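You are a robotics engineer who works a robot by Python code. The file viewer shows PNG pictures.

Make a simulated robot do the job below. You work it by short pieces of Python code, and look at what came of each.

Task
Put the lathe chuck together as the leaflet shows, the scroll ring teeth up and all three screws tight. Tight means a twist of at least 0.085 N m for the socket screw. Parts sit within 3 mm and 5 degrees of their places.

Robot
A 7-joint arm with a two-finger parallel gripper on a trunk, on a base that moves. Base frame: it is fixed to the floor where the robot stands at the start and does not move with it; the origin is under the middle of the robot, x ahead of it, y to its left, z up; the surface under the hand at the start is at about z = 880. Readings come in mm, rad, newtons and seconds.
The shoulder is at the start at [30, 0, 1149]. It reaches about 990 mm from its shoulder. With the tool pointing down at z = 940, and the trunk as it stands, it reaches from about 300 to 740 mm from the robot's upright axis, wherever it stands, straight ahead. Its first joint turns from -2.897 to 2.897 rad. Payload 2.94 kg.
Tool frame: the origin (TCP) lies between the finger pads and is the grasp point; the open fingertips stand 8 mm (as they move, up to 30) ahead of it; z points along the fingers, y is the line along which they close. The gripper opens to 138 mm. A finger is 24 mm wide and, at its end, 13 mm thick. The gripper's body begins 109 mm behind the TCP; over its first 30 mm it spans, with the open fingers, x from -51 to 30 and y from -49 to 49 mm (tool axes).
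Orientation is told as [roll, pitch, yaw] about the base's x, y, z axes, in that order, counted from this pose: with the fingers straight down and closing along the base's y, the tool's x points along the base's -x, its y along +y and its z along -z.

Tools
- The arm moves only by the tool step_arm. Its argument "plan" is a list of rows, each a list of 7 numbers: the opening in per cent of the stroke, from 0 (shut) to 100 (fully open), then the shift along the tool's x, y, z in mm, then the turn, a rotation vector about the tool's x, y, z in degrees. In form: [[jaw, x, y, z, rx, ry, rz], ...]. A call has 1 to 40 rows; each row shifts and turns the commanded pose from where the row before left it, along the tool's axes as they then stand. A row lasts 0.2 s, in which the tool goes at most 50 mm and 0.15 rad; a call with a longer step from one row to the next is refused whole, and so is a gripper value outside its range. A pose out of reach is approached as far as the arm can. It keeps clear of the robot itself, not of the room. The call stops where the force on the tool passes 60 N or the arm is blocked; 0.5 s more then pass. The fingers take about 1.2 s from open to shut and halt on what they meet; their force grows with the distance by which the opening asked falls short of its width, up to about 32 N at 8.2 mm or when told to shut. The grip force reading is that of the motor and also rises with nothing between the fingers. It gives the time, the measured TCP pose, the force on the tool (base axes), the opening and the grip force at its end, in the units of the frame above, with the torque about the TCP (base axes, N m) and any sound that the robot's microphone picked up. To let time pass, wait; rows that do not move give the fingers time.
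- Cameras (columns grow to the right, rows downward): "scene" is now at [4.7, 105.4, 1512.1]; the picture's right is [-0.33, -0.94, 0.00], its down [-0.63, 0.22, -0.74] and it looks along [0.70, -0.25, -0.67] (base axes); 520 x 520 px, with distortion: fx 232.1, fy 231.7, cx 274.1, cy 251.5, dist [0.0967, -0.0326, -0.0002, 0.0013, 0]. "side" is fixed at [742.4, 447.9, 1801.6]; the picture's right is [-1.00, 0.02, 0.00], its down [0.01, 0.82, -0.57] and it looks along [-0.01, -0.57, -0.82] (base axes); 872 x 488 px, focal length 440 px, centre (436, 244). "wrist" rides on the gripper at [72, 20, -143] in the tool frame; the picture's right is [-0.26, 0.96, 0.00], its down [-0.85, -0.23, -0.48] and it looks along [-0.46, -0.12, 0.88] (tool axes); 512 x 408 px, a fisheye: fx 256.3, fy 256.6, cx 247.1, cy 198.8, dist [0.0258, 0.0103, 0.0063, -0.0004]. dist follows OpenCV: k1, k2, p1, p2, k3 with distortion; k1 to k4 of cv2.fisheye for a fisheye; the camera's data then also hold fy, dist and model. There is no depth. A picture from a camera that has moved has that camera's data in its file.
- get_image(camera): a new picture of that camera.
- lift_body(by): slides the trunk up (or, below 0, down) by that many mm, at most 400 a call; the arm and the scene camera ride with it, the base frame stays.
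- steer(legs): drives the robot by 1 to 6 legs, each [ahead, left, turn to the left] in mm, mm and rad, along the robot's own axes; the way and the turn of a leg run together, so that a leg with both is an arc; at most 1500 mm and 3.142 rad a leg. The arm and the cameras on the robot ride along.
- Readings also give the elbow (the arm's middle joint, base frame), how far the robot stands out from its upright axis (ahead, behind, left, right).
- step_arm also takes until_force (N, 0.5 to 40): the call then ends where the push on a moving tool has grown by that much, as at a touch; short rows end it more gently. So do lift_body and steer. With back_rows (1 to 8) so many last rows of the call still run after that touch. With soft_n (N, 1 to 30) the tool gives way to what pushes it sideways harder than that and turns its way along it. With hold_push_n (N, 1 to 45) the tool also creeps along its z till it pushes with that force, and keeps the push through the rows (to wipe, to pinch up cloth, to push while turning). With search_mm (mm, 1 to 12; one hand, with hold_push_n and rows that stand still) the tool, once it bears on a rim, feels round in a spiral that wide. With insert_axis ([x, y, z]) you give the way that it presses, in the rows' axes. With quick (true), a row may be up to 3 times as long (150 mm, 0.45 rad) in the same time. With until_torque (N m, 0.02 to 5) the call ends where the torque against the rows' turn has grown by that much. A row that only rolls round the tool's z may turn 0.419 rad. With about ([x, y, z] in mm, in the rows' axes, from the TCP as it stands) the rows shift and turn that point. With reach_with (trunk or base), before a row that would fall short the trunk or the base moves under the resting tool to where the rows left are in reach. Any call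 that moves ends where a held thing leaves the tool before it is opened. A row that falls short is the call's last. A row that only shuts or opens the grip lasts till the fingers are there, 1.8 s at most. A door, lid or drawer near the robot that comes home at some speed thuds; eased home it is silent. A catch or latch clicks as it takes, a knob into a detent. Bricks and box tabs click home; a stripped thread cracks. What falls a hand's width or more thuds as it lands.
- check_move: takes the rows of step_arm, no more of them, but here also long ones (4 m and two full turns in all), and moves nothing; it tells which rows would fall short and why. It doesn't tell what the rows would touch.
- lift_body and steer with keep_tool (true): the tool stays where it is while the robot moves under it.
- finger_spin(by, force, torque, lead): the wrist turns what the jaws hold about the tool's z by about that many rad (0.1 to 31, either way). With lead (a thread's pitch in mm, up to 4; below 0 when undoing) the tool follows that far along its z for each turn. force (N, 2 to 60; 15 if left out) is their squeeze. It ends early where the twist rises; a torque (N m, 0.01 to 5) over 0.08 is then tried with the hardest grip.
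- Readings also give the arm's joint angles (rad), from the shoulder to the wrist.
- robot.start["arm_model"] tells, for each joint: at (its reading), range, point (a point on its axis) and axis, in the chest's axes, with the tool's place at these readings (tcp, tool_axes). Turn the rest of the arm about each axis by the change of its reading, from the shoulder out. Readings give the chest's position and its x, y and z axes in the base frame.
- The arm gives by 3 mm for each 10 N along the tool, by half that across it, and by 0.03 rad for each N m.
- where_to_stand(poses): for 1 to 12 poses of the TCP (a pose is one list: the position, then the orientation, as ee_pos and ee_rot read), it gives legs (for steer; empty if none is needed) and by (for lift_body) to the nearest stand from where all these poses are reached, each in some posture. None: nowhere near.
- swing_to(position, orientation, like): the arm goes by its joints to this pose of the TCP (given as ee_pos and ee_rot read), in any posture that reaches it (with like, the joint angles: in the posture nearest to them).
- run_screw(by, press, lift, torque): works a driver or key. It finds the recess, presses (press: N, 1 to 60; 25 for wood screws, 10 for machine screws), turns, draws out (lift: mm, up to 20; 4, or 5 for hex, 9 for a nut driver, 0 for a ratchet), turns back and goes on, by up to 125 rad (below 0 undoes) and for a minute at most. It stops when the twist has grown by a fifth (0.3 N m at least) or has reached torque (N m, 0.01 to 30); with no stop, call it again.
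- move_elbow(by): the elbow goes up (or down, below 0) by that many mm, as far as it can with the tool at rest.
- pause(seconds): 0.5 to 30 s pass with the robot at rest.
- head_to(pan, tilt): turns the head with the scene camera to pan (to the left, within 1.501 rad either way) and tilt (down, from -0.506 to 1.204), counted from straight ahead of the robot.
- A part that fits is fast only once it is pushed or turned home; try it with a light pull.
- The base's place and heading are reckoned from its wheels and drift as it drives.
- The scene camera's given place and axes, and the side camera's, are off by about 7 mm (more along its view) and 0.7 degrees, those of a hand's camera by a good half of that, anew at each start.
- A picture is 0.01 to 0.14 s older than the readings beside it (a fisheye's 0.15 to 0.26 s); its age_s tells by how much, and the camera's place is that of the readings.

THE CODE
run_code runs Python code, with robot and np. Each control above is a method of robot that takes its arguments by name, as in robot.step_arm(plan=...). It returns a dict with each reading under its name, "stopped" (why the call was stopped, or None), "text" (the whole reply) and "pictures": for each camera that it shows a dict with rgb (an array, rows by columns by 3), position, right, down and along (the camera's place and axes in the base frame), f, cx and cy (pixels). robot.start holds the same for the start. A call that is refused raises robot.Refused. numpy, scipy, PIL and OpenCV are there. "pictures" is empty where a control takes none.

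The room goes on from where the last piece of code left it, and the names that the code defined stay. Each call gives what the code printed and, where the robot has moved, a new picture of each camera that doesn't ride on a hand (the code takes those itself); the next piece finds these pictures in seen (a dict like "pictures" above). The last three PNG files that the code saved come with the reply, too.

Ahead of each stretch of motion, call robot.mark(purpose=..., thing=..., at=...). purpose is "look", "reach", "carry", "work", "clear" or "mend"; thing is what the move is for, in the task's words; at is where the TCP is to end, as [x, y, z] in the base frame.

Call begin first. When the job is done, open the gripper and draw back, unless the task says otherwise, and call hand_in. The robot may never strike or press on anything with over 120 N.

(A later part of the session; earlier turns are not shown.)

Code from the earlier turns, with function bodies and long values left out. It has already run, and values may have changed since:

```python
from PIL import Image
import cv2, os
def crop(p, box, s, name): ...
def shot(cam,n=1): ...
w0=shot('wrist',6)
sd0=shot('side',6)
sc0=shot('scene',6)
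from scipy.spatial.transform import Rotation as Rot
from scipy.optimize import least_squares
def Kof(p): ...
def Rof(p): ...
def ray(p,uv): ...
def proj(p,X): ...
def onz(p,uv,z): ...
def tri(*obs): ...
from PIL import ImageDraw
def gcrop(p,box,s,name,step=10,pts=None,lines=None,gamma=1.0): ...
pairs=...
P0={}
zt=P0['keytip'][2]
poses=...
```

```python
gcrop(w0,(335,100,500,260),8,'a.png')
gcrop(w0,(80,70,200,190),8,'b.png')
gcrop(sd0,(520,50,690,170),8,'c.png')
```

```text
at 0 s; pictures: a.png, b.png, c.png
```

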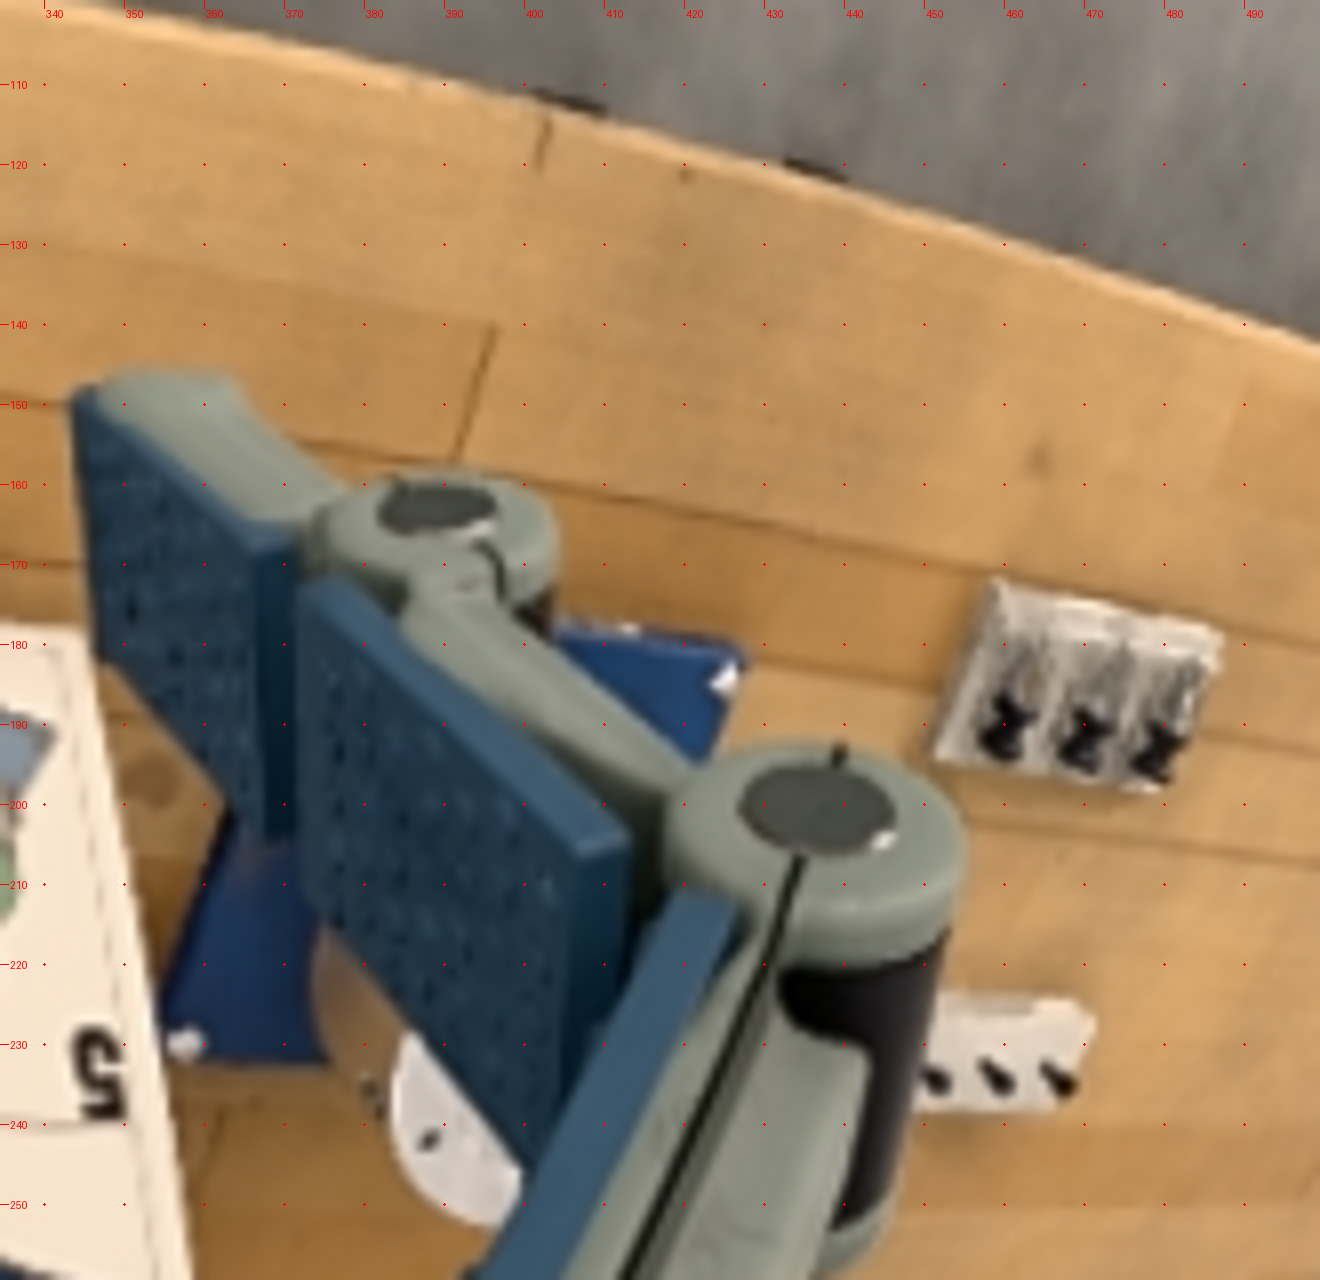

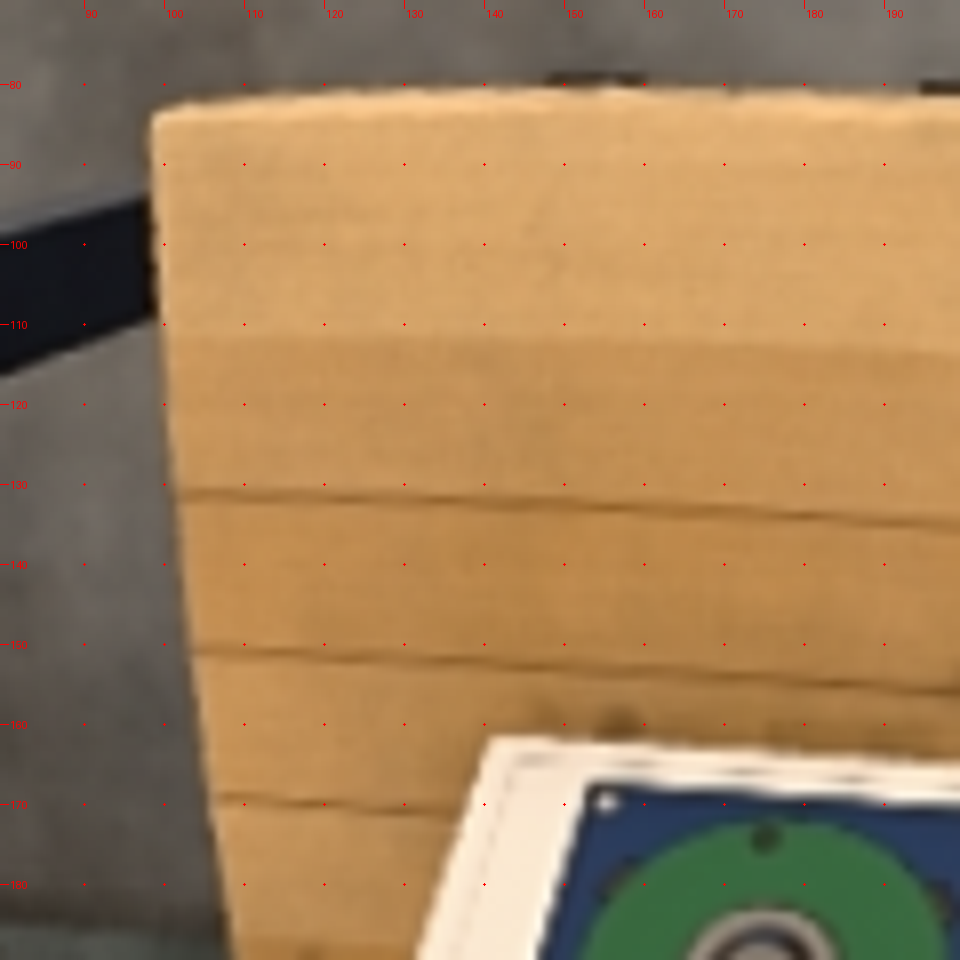

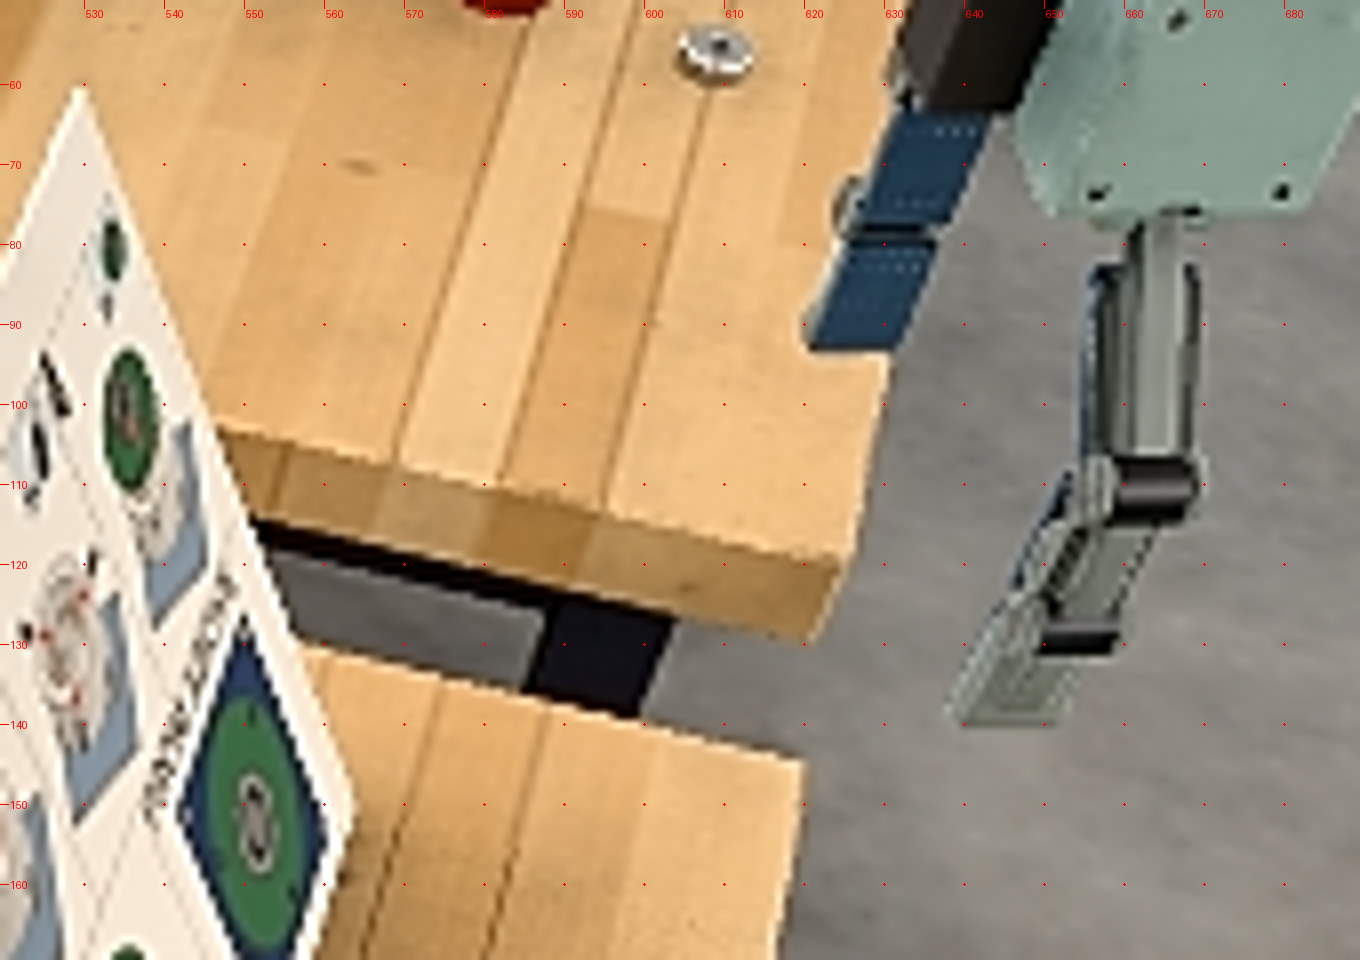

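```python
obs=[]
for k,(a,b) in pairs.items(): obs+= [(k,0,a),(k,1,b)]
obs+=[('boltNL',2,(425.2,184.2)),('holeC(right)',2,(388.2,241.9)),('p1',2,(460.3,190.6)),('p2',2,(470,191.8)),('p3',2,(479.2,193.3)),('trayNL',2,(487.5,179)),('trayFR',2,(451.3,194.2)),
('s1',2,(451.8,234.7)),('s2',2,(459.7,234.8)),('s3',2,(467.6,235)),('blockNL',2,(471.6,226.8)),('leafNL',2,(344.8,178)),('leafNR',2,(140.8,161.4)),('leafNR',1,(564.3,151)),('tableNR',2,(98.2,83.6)),('tableNR',1,(620.2,144.7)),
('fR1',1,(620.5,93.2)),('fR2',1,(631.4,93.2)),('fL1',2,(346.4,181.8)),('fL2',2,(343,148.3))]
names=sorted({o[0] for o in obs}); cams=[sc0,sd0,w0]
ee=np.array([318.5,-292.8,1207.2])
known={'fR1':ee+[12,-69,-8],'fR2':ee+[-12,-69,-8],'fL1':ee+[12,69,-8],'fL2':ee+[-12,69,-8]}
print(proj(w0,list(known.values())),proj(sd0,list(known.values())))
def pert(p,x):
    q=dict(p); R=Rot.from_rotvec(x[3:6]).as_matrix(); q['position']=p['position']+x[:3]
    for a in ('right','down','along'): q[a]=R@p[a]
    return q
X0=[known[n] if n in known else tri(*[(cams[c],uv) for k,c,uv in obs if k==n])[0] for n in names]
def res(x):
    cs=[pert(c,x[6*i:6*i+6]) for i,c in enumerate(cams)]; X=dict(zip(names,x[18:].reshape(-1,3))); r=[]
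    for k,c,uv in obs: r+=list((proj(cs[c],X[k])[0]-uv)/(0.5 if not (k in known and c==2) else 2))
    for i,s in enumerate([1,1,.55]): r+=list(x[6*i:6*i+3]/(5*s))+list(x[6*i+3:6*i+6]/(0.008*s))
    for k in known: r+=list((X[k]-known[k])/1.5)
    r+=[(X['leafNL'][2]-X['leafNR'][2])/1,(X['tableNR'][2]-X['leafNR'][2])/2,(X['keytip'][2]-2-X['leafNL'][2])/2]
    return np.array(r)
s=least_squares(res,np.r_[np.zeros(18),np.ravel(X0)],x_scale='jac'); print(s.cost,s.x[:18].reshape(3,6))
P1=dict(zip(names,s.x[18:].reshape(-1,3)))
for k in P1: print(k,P1[k])
sdc=pert(sd0,s.x[6:12]); sd_x=s.x[6:12].copy(); zt=P1['leafNL'][2]
for k,uv,z in [('cover',(439,145.5),zt+5),('coverL',(417.5,146),zt+5),('coverR',(460.5,146),zt+5),('keycorner',(437.6,219),zt),('keyshort',(425.8,218),zt),('ringL',(358.7,324),zt+5),('ringR',(398.3,324),zt+5),('leafFL',(458,240.5),zt),('leafTR',(529.5,60.5),P1['leafTL'][2]),('tableN',(556,487),zt),('tableFR',(421,98),zt)]:
    P1[k]=onz(sdc,uv,z); print(k,P1[k])
```

```text
[[160.914 228.439]
 [147.185 201.14 ]
 [348.595 184.208]
 [345.258 151.428]] [[618.469  95.689]
 [629.412  95.575]
 [635.954 138.823]
 [647.873 138.688]]
14.295794453399218 [[ 1.294 -4.83  -5.522 -0.01   0.008 -0.005]
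 [ 0.686  5.729  0.095  0.004  0.004  0.007]
 [ 1.724  0.645 -0.692  0.006 -0.004 -0.002]]
blockFR [749.893 154.151 893.171]
blockNL [751.298 272.907 893.669]
boltNL [561.63   73.987 892.164]
boltNR [511.213 -56.759 893.258]
fL1 [ 330.551 -223.898 1199.198]
fL2 [ 306.428 -223.791 1199.174]
fR1 [ 330.143 -361.9   1199.58 ]
fR2 [ 306.187 -361.885 1199.542]
holeA(near) [545.471  -3.424 979.466]
holeB(left) [637.304  25.492 979.008]
holeC(right) [616.731 -69.618 978.277]
hub [599.599 -15.922 975.361]
keytip [ 733.313 -171.416  885.232]
leafNL [ 499.011 -127.235  883.827]
leafNR [ 350.186 -518.493  883.857]
leafTL [ 639.872 -177.98  1141.437]
p1 [607.065 191.525 896.618]
p2 [621.994 231.192 895.437]
p3 [636.69  269.844 895.736]
ring [864.542  37.364 886.533]
s1 [738.621 180.294 907.167]
s2 [751.521 213.715 906.47 ]
s3 [763.93  247.169 907.41 ]
tableNR [ 174.468 -543.036  883.391]
trayFR [616.232 167.674 886.553]
trayNL [604.247 303.321 887.626]
cover [ 721.688 -536.522  888.827]
coverL [ 785.824 -534.695  888.827]
coverR [ 657.573 -534.055  888.827]
keycorner [ 728.888 -262.591  883.827]
keyshort [ 760.052 -266.13   883.827]
ringL [908.923  37.908 888.827]
ringR [820.301  38.56  888.827]
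leafFL [ 677.625 -192.82   883.827]
leafTR [ 491.059 -575.71  1141.437]
tableN [518.419 361.95  883.827]
tableFR [ 777.912 -767.374  883.827]
at 0 s; pictures: none, as the robot has not moved
```

```python
R0=np.diag([-1.,1,-1])
def Rrpy(e): return Rot.from_euler('xyz',e).as_matrix()@R0
def rpy(R): return Rot.from_matrix(R@R0.T).as_euler('xyz')
LOG=[]
def upd(r,show=True):
    global last
    last=r; LOG.append({k:v for k,v in r.items() if k!='pictures'})
    if show: print(r['text'])
    return r
th=-0.2; V=np.array([[np.sin(th)/th,-(1-np.cos(th))/th],[(1-np.cos(th))/th,np.sin(th)/th]])
al=np.linalg.solve(V,[167.3,-95.6]); print(al)
robot.mark(purpose='reach',thing='scroll ring',at=[421,-446,1208])
r=upd(robot.steer(legs=[[float(al[0]),float(al[1]),th]]))
```

```text
[176.302 -78.551]
time_s: 1.8
ee_pos: [427.4, -445.9, 1207.0]
ee_rot: [0.0, 0.001, -0.192]
wrist_force: [0.9, 0.9, 0.3]
wrist_torque: [0.03, -0.05, -0.02]
width: 138.0
grasp_force: 0.0
joint angles: [0.918, 0.073, 0.134, 1.67, -0.01, 1.4, -0.782]
elbow: [230.7, -154.4, 1506.1]
trunk travel left (down, up): [-369.0, 84.0]
robot x, y, heading: [169.6, -95.9, -0.191]
stands out: [370.0, 283.0, 283.0, 385.0]
chest position: [169.8, -96.1, 1149.8]
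chest axes: [[0.9815, -0.1915, -0.0002], [0.1915, 0.9815, 0.0001], [0.0002, -0.0001, 1.0]]
head pan, tilt: [-0.337, 0.733]
at 2 s; pictures: scene, side
```

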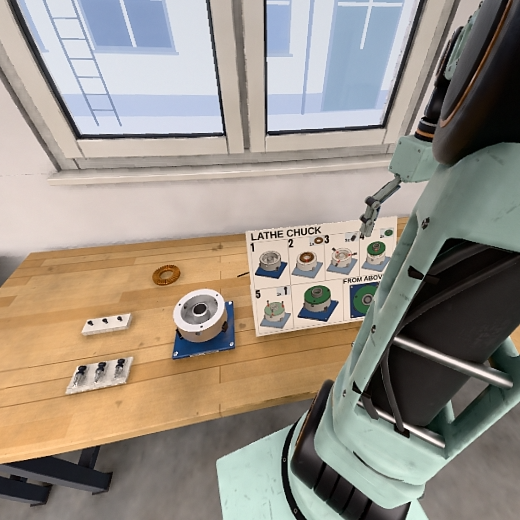

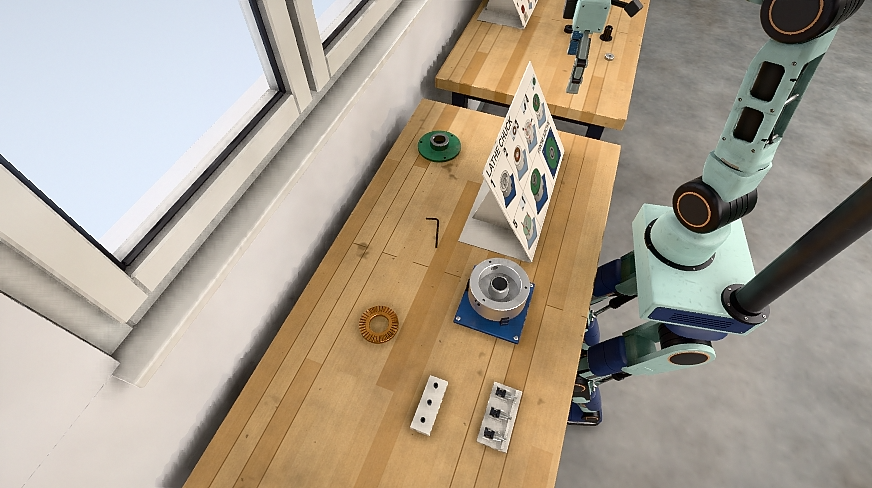

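```python
from scipy.interpolate import PchipInterpolator
AM=robot.start['arm_model']
def fk_chest(q,full=False):
    R=np.eye(3); t=np.zeros(3); pts=[]
    for i in range(7):
        a=np.array(AM['axis'][i]); a=a/np.linalg.norm(a); p=np.array(AM['point'][i]); pts.append(R@p+t)
        Ri=Rot.from_rotvec(a*(q[i]-AM['at'][i])).as_matrix(); t=t+R@(p-Ri@p); R=R@Ri
    out=(R@np.array(AM['tcp'])+t, R@np.array(AM['tool_axes']).T)
    return out+(np.array(pts),) if full else out
CH=np.array([169.7,-96.0,1149.0]); CR=Rot.from_euler('z',-0.1922).as_matrix()
def fk(r):
    p,R=fk_chest(r['joint angles']); dz=84.0-r['trunk travel left (down, up)'][1]
    return CH+[0,0,dz]+CR@p, CR@R
print(last['joint angles'],last['ee_pos'],fk(last)[0],rpy(fk(last)[1]))
cmd={'p':fk(last)[0],'R':Rrpy([0,0,-0.1922]),'j':100.}
def Ryaw(deg): return Rrpy([0,0,np.radians(deg)])
def mkrows(wps,vmax=40,wmax=0.12,ease=True):
    # wps: list of (pos,R or None,jaw or None); smooth path through them from cmd
    P=[cmd['p']];Rs=[cmd['R']];J=[cmd['j']]
    for p,R,j in wps: P.append(np.array(p,float)); Rs.append(Rs[-1] if R is None else R); J.append(J[-1] if j is None else j)
    rv=[Rot.from_matrix(Rs[i].T@Rs[i+1]).as_rotvec() for i in range(len(wps))]
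    d=[max(np.linalg.norm(P[i+1]-P[i])/vmax,np.linalg.norm(rv[i])/wmax,1e-3) for i in range(len(wps))]
    S=np.r_[0,np.cumsum(d)]; f=PchipInterpolator(S,np.array(P))
    def at(s):
        i=min(np.searchsorted(S,s,side='right')-1,len(d)-1); a=(s-S[i])/d[i]
        return f(s),Rs[i]@Rot.from_rotvec(rv[i]*a).as_matrix(),J[i]+(J[i+1]-J[i])*a
    n=int(np.ceil(S[-1]))+(2 if ease else 0)
    while True:
        w=np.ones(n)
        if ease and n>=4: w[0]=w[-1]=0.35; w[1]=w[-2]=0.75
        elif ease and n==3: w[0]=w[-1]=0.6
        ss=np.cumsum(w)/w.sum()*S[-1]; rows=[]; p,R=P[0],Rs[0]; jl=J[0]; poses=[]
        for k,s in enumerate(ss):
            p2,R2,j=at(s)
            if abs(j-J[-1])<3 and abs(jl-J[-1])>=abs(j-J[-1]): j=J[-1]
            elif abs(j-jl)<3 and k<n-1: j=jl
            rows.append([float(j),*map(float,R.T@(p2-p)),*map(float,np.degrees(Rot.from_matrix(R.T@R2).as_rotvec()))]); p,R,jl=p2,R2,j; poses.append((p,R,j))
        A=np.array(rows)
        if np.linalg.norm(A[:,1:4],axis=1).max()<49 and np.linalg.norm(A[:,4:],axis=1).max()<8.4: return rows,poses
        n+=1
def brief(r):
    p,R=fk(r)
    print('t',r['time_s'],'stop:',r['stopped'],'| cmd',cmd['p'].round(1),np.degrees(rpy(cmd['R'])).round(1),'| ee',r['ee_pos'],np.degrees(r['ee_rot']).round(1),'| fk',p.round(1),np.degrees(rpy(R)).round(1))
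    print('   F',r['wrist_force'],'T',r['wrist_torque'],'w',r['width'],'g',r['grasp_force'],'q',r['joint angles'],'trunk',r['trunk travel left (down, up)'],'chest',r['chest position'])
    ex={k:v for k,v in r.items() if k not in robot.start}
    if ex: print('   ',ex)
def go(wps,vmax=40,wmax=0.12,ease=True,tail=0,**kw):
    rows,poses=mkrows(wps,vmax,wmax,ease); rows+=[[rows[-1][0],0,0,0,0,0,0]]*tail; poses+=[poses[-1]]*tail
    for i in range(0,len(rows),40):
        r=upd(robot.step_arm(plan=rows[i:i+40],**kw),False)
        cmd['p'],cmd['R'],cmd['j']=poses[min(i+39,len(rows)-1)]
        if r['stopped']:
            print(r['text'].split('\n')[0]); cmd['p']=(fk(r)[0]+np.array(r['ee_pos']))/2; break
    LOG[-1]['cmd']=dict(cmd); brief(r); return r
def jaw(j,n=1):
    r=upd(robot.step_arm(plan=[[float(j),0,0,0,0,0,0]]*n),False); cmd['j']=j; LOG[-1]['cmd']=dict(cmd); brief(r); return r
def chk(wps,**k):
    rows,_=mkrows(wps,45,0.14,False)
    if len(rows)>40:
        rows=[];p,R=cmd['p'],cmd['R']
        for p2,R2,j in wps:
            R2=R if R2 is None else R2; p2=np.array(p2,float); rows.append([cmd['j'],*map(float,R.T@(p2-p)),*map(float,np.degrees(Rot.from_matrix(R.T@R2).as_rotvec()))]); p,R=p2,R2
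    print(robot.check_move(plan=rows)['text'])
VIEWS={}
def view(name,n=6):
    p=shot('wrist',n); p['r']=LOG[-1]; p['cmd']=dict(cmd); VIEWS[name]=p; return p
chk([([580,-60,1170],Ryaw(-8),None),([610,-10,1050],Ryaw(-5),None),([864,37,980],Ryaw(10),None),([864,37,905],None,None)])
w1=view('w1'); sc1=shot('scene',6); sd1=shot('side',6)
print(Rrpy(last['ee_rot']).T@(w1['position']-last['ee_pos']), fk(last)[1].T@(w1['position']-fk(last)[0]))
im=Image.fromarray(w1['rgb']).rotate(180); im.resize((im.width*3,im.height*3),Image.BICUBIC).save('a.png')
gcrop(sc1,(55,255,255,400),7,'b.png')
```

```text
[0.918, 0.073, 0.134, 1.67, -0.01, 1.4, -0.782] [427.4, -445.9, 1207.0] [ 426.355 -443.815 1207.528] [ 0.     0.001 -0.193]
every row is in reach
[  73.55    21.793 -143.027] [  72.082   19.945 -142.522]
at 2 s; pictures: scene, side, a.png, b.png
```

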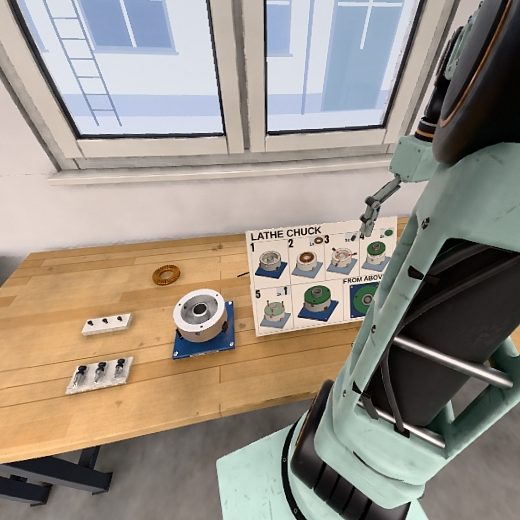

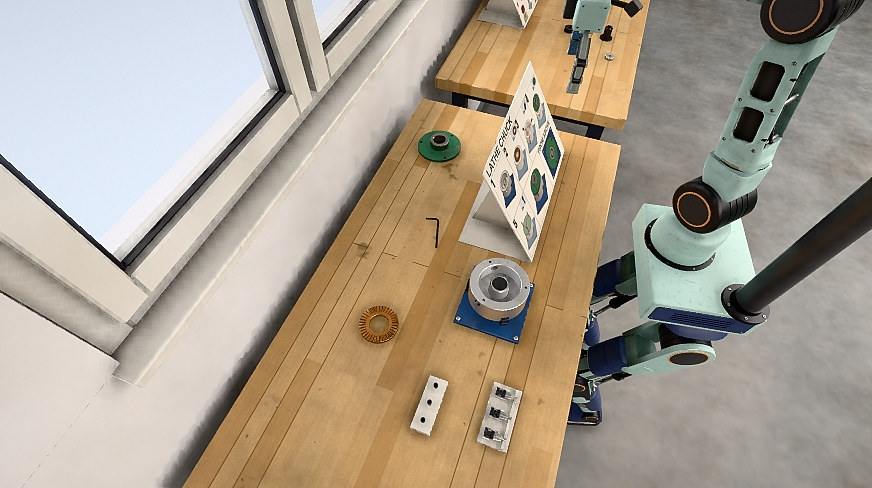

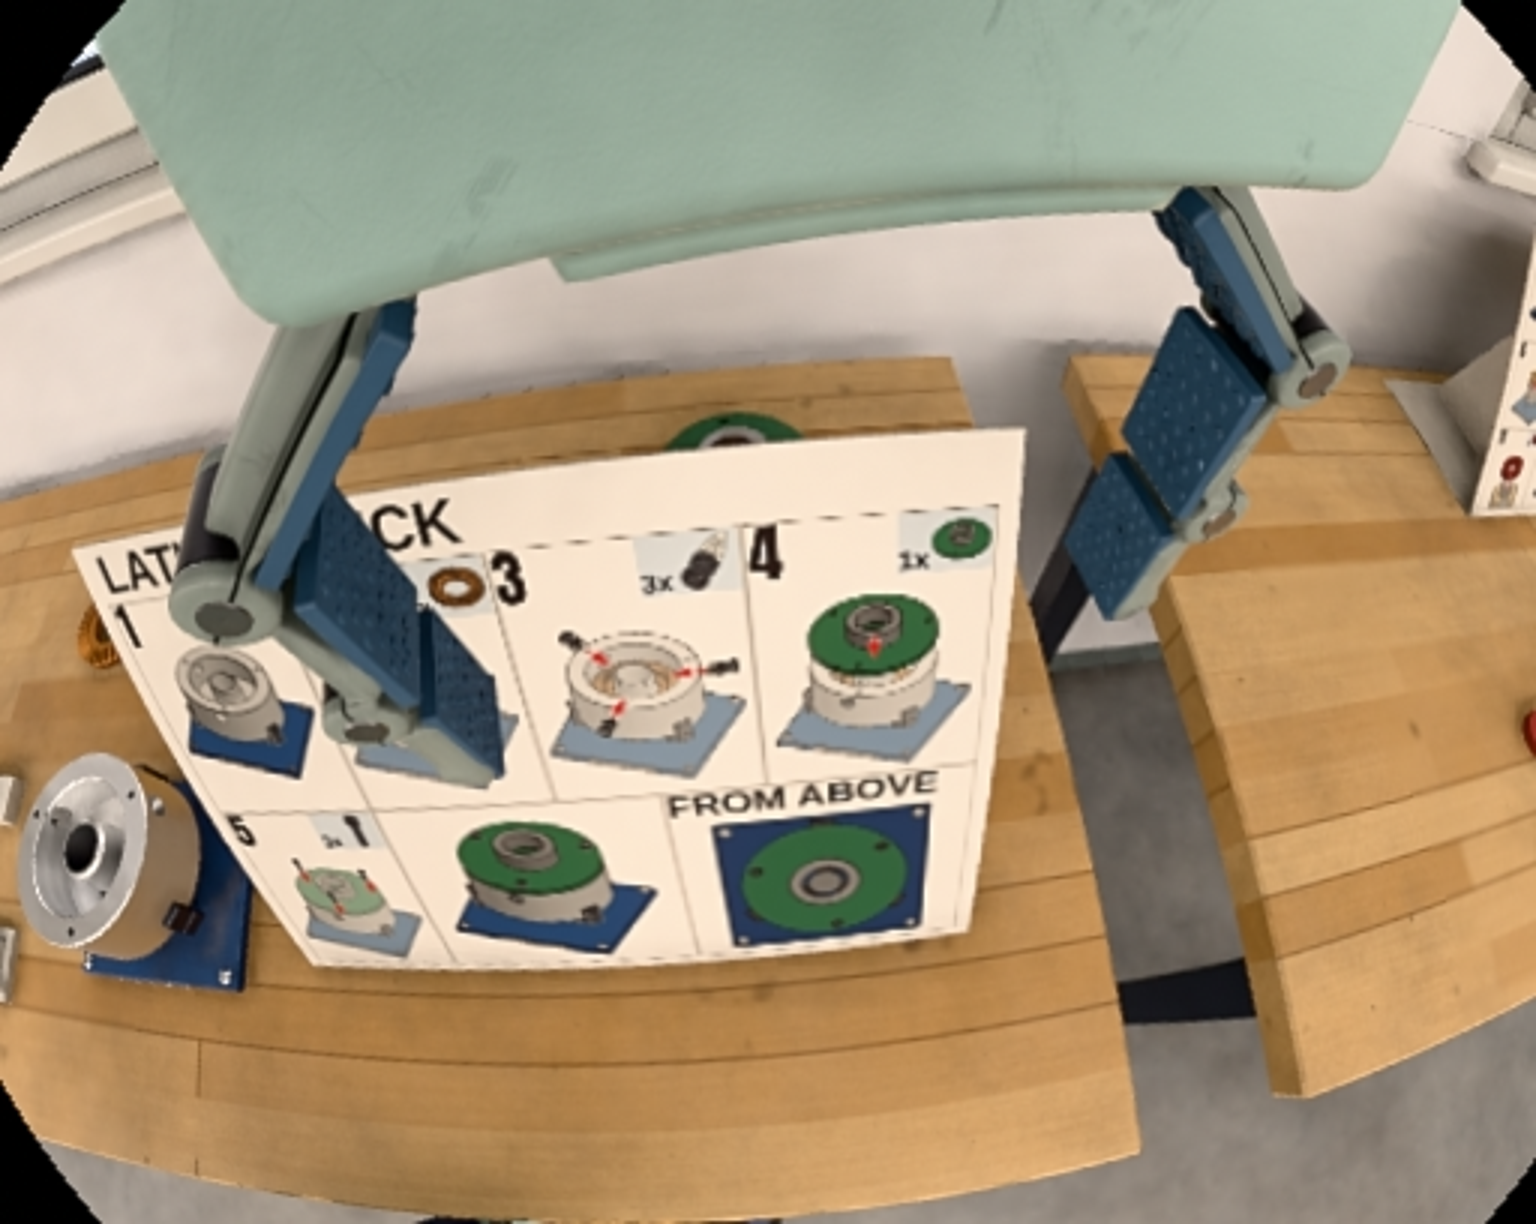

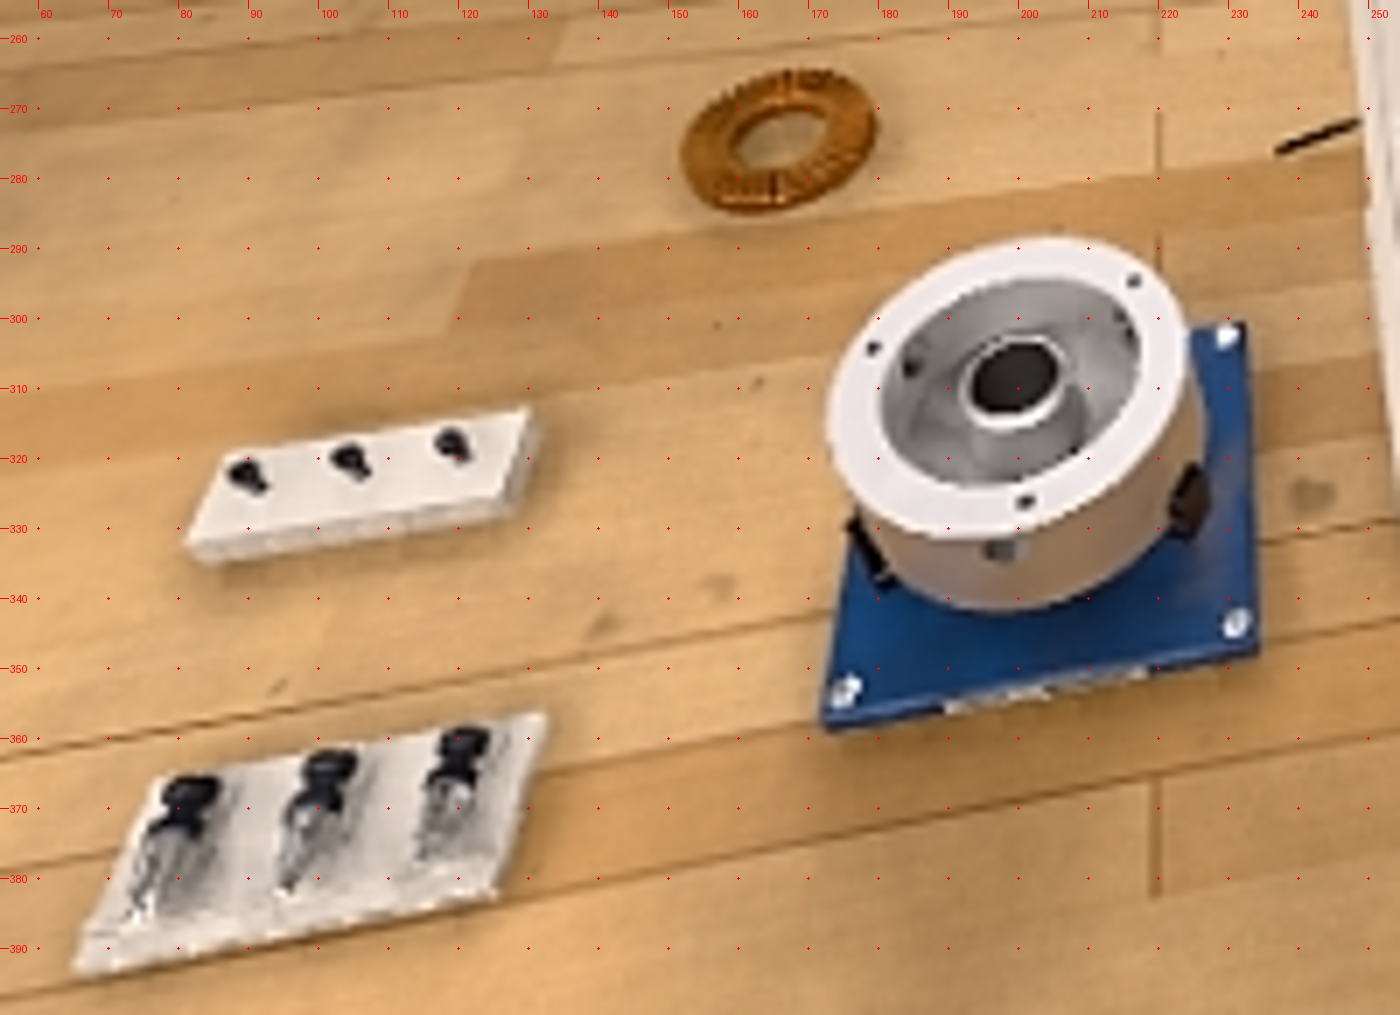

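```python
RCT=Rrpy([0,0,0]).T@Rof(w0); RCT1=Rrpy([0,0,-0.1922]).T@Rof(w1); print(RCT.T,RCT1.T,np.degrees(Rot.from_matrix(RCT@RCT1.T).as_rotvec()))
PCT=np.array([72.,20,-143])
def toolof(p):
    R=Rof(p)@RCT.T; return p['position']-R@PCT,R
robot.mark(purpose='reach',thing='scroll ring',at=[864,37,905])
go([([530,-130,1180],Ryaw(-8),None),([603,-12,1032],Ryaw(-5),None)],vmax=45)
w2=view('w2'); print(toolof(w2)[0],np.degrees(rpy(toolof(w2)[1])))
gcrop(w2,(0,0,512,408),2.5,'a.png',step=50)
gcrop(w2,(140,70,370,290),5,'b.png')
```

```text
[[-0.263  0.965 -0.001]
 [-0.848 -0.231 -0.477]
 [-0.46  -0.124  0.879]] [[-0.263  0.965  0.001]
 [-0.848 -0.231 -0.477]
 [-0.46  -0.126  0.879]] [-0.142 -0.044 -0.025]
t 7.0 stop: None | cmd [ 603.  -12. 1032.] [ 0.  0. -5.] | ee [602.3, -11.4, 1031.6] [-0.1  0.  -5.3] | fk [ 602.3  -12.1 1032.1] [-0.2 -0.  -5.2]
   F [0.9, 0.5, 0.6] T [0.01, 0.02, -0.04] w 138.0 g 0.0 q [-0.628, 0.237, -0.243, 2.0, 0.068, 0.913, 0.248] trunk [-369.0, 84.0] chest [170.1, -96.4, 1149.7]
    {"joints allow a turn about the tool's z of": [3.665, -3.316]}
[ 602.59   -12.922 1030.891] [-0.235  0.073 -5.128]
at 7 s; pictures: scene, side, a.png, b.png
```

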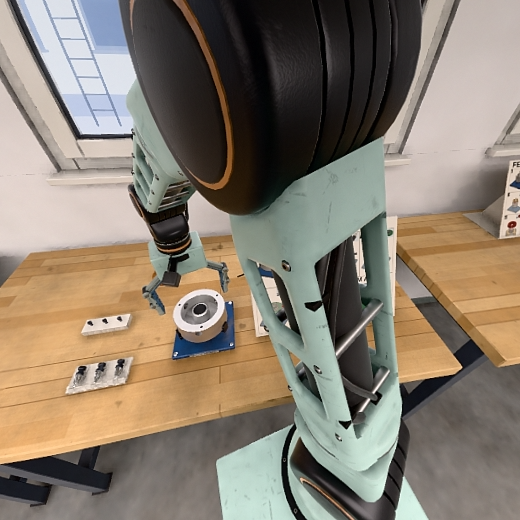

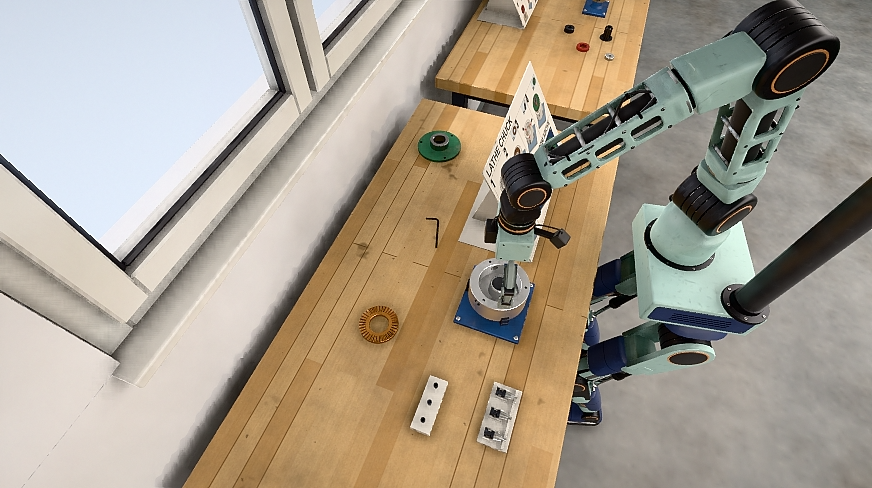

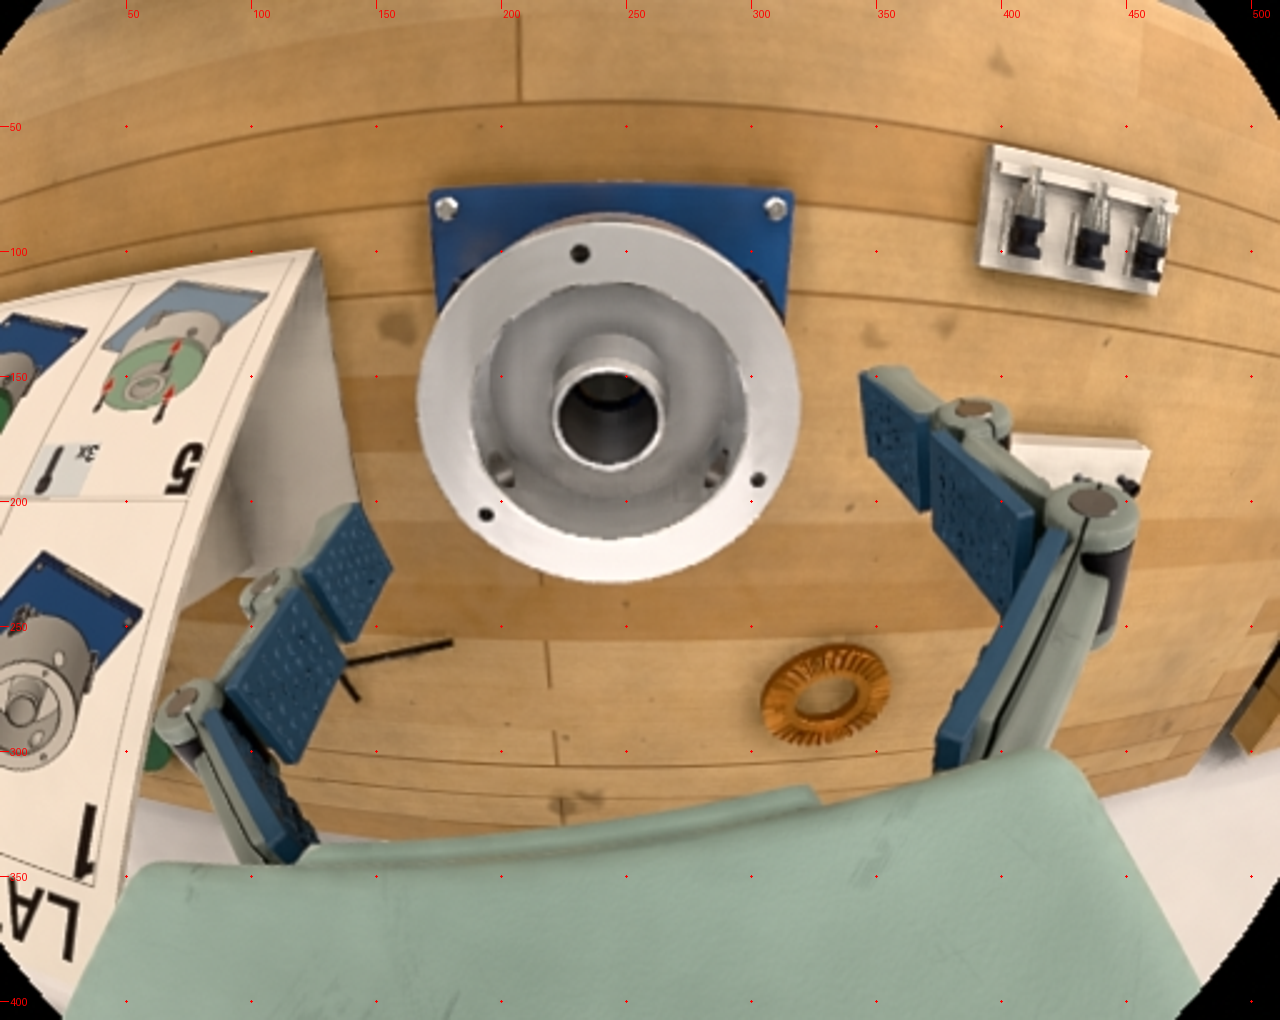

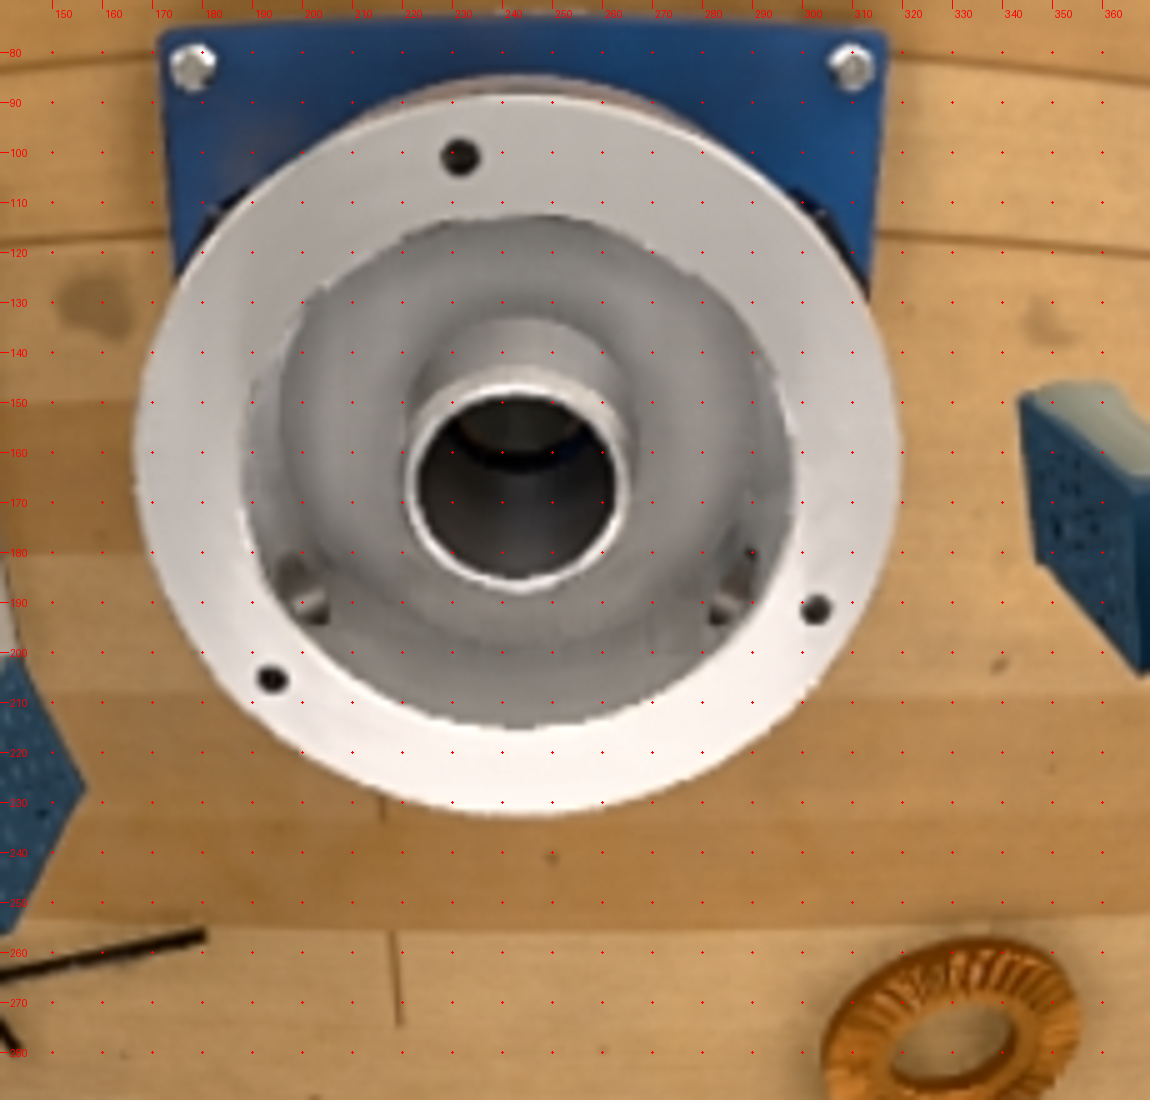

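```python
gcrop(w2,(380,48,480,128),12,'a.png',gamma=0.8)
im1=gcrop(w1,(425,70,512,165),11,None); im1.save('b.png')
a=gcrop(w2,(180,165,220,215),14,None); b=gcrop(w2,(268,160,312,210),14,None)
def side_by(ims,name):
    W=sum(i.width for i in ims); H=max(i.height for i in ims); o=Image.new('RGB',(W,H)); x=0
    for i in ims: o.paste(i,(x,0)); x+=i.width
    o.save(name)
side_by([a,b],'c.png')
H=onz(w2,[(231.7,100.9),(302.6,191.4),(194.1,205.3)],979); print(H,H.mean(0),np.linalg.norm(H-H.mean(0),axis=1),np.degrees(np.arctan2(*(H-H.mean(0))[:,[1,0]].T)))
print(onz(w2,[(330,277)],889))
sd2=shot('side',6); sc2=shot('scene',6)
```

```text
[[550.065  -5.234 979.   ]
 [641.544  24.199 979.   ]
 [621.598 -69.814 979.   ]] [604.402 -16.95  979.   ] [55.586 55.432 55.591] [167.833  47.93  -71.981]
[860.135  35.981 889.   ]
at 7 s; pictures: a.png, b.png, c.png
```

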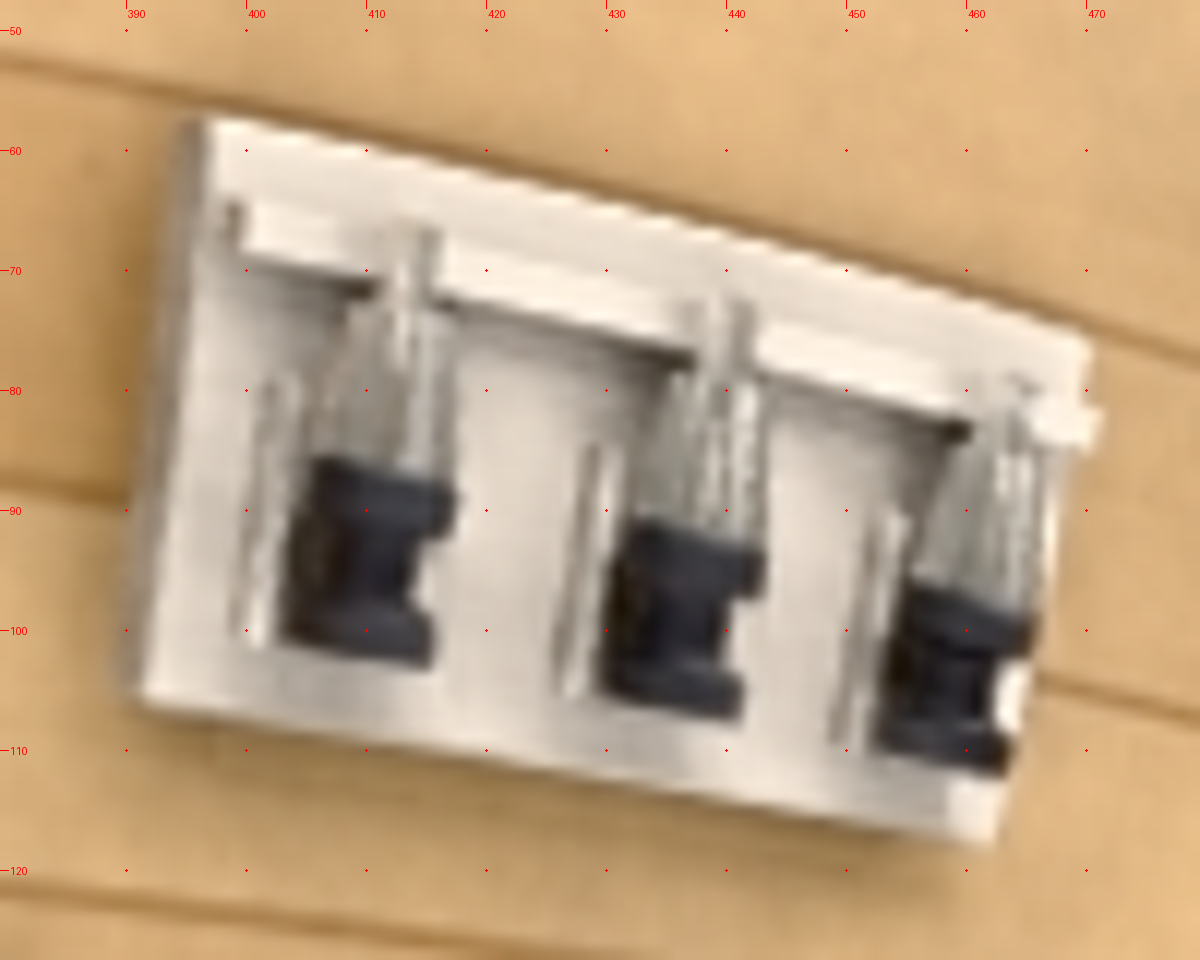

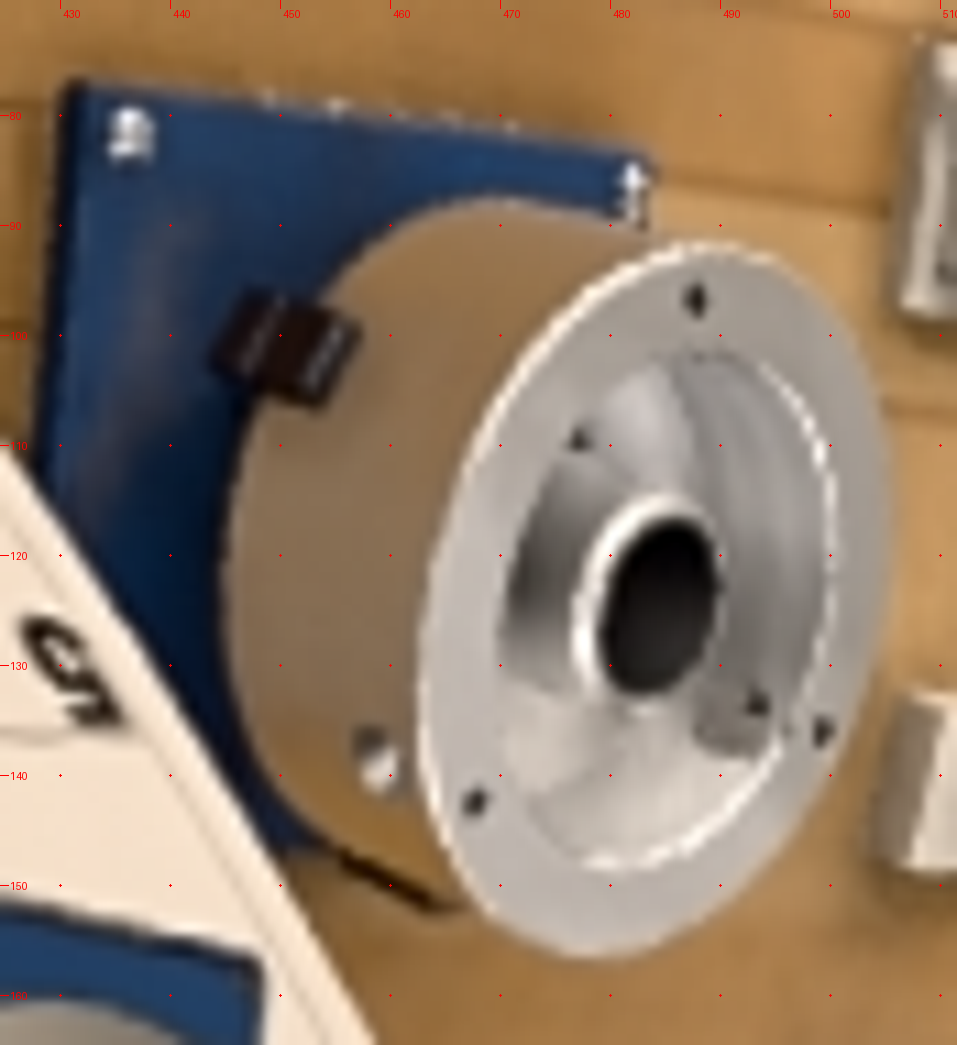

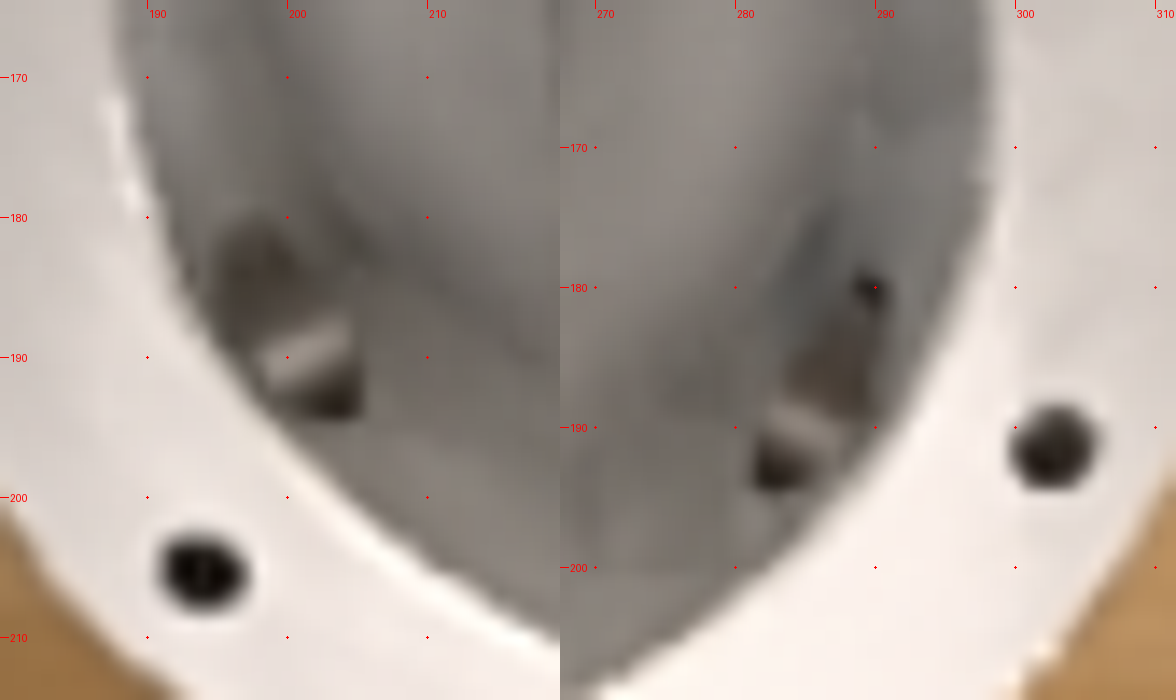

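```python
robot.mark(purpose='reach',thing='scroll ring',at=[862,36,955])
go([([760,18,1030],Ryaw(2),88),([862,36,955],Ryaw(8),78)],vmax=45)
w3=view('w3'); print(toolof(w3)[0],np.degrees(rpy(toolof(w3)[1])))
sd3=shot('side',6); sc3=shot('scene',6)
gcrop(w3,(0,0,512,408),2.5,'a.png',step=50)
gcrop(w3,(150,90,350,250),6,'b.png')
```

```text
t 9.8 stop: None | cmd [862.  36. 955.] [0. 0. 8.] | ee [859.7, 35.4, 953.9] [ 0.  -0.1  8. ] | fk [857.9  36.8 953.5] [0.  0.1 8. ]
   F [0.0, 0.0, 0.2] T [0.0, 0.03, -0.01] w 107.5 g 0.1 q [-0.469, 1.056, -0.176, 0.826, 0.161, 1.271, 0.002] trunk [-369.0, 84.0] chest [170.2, -96.3, 1149.5]
    {"joints allow a turn about the tool's z of": [3.142, -3.316]}
[859.371  35.579 952.891] [-0.236 -0.006  7.956]
at 10 s; pictures: scene, side, a.png, b.png
```

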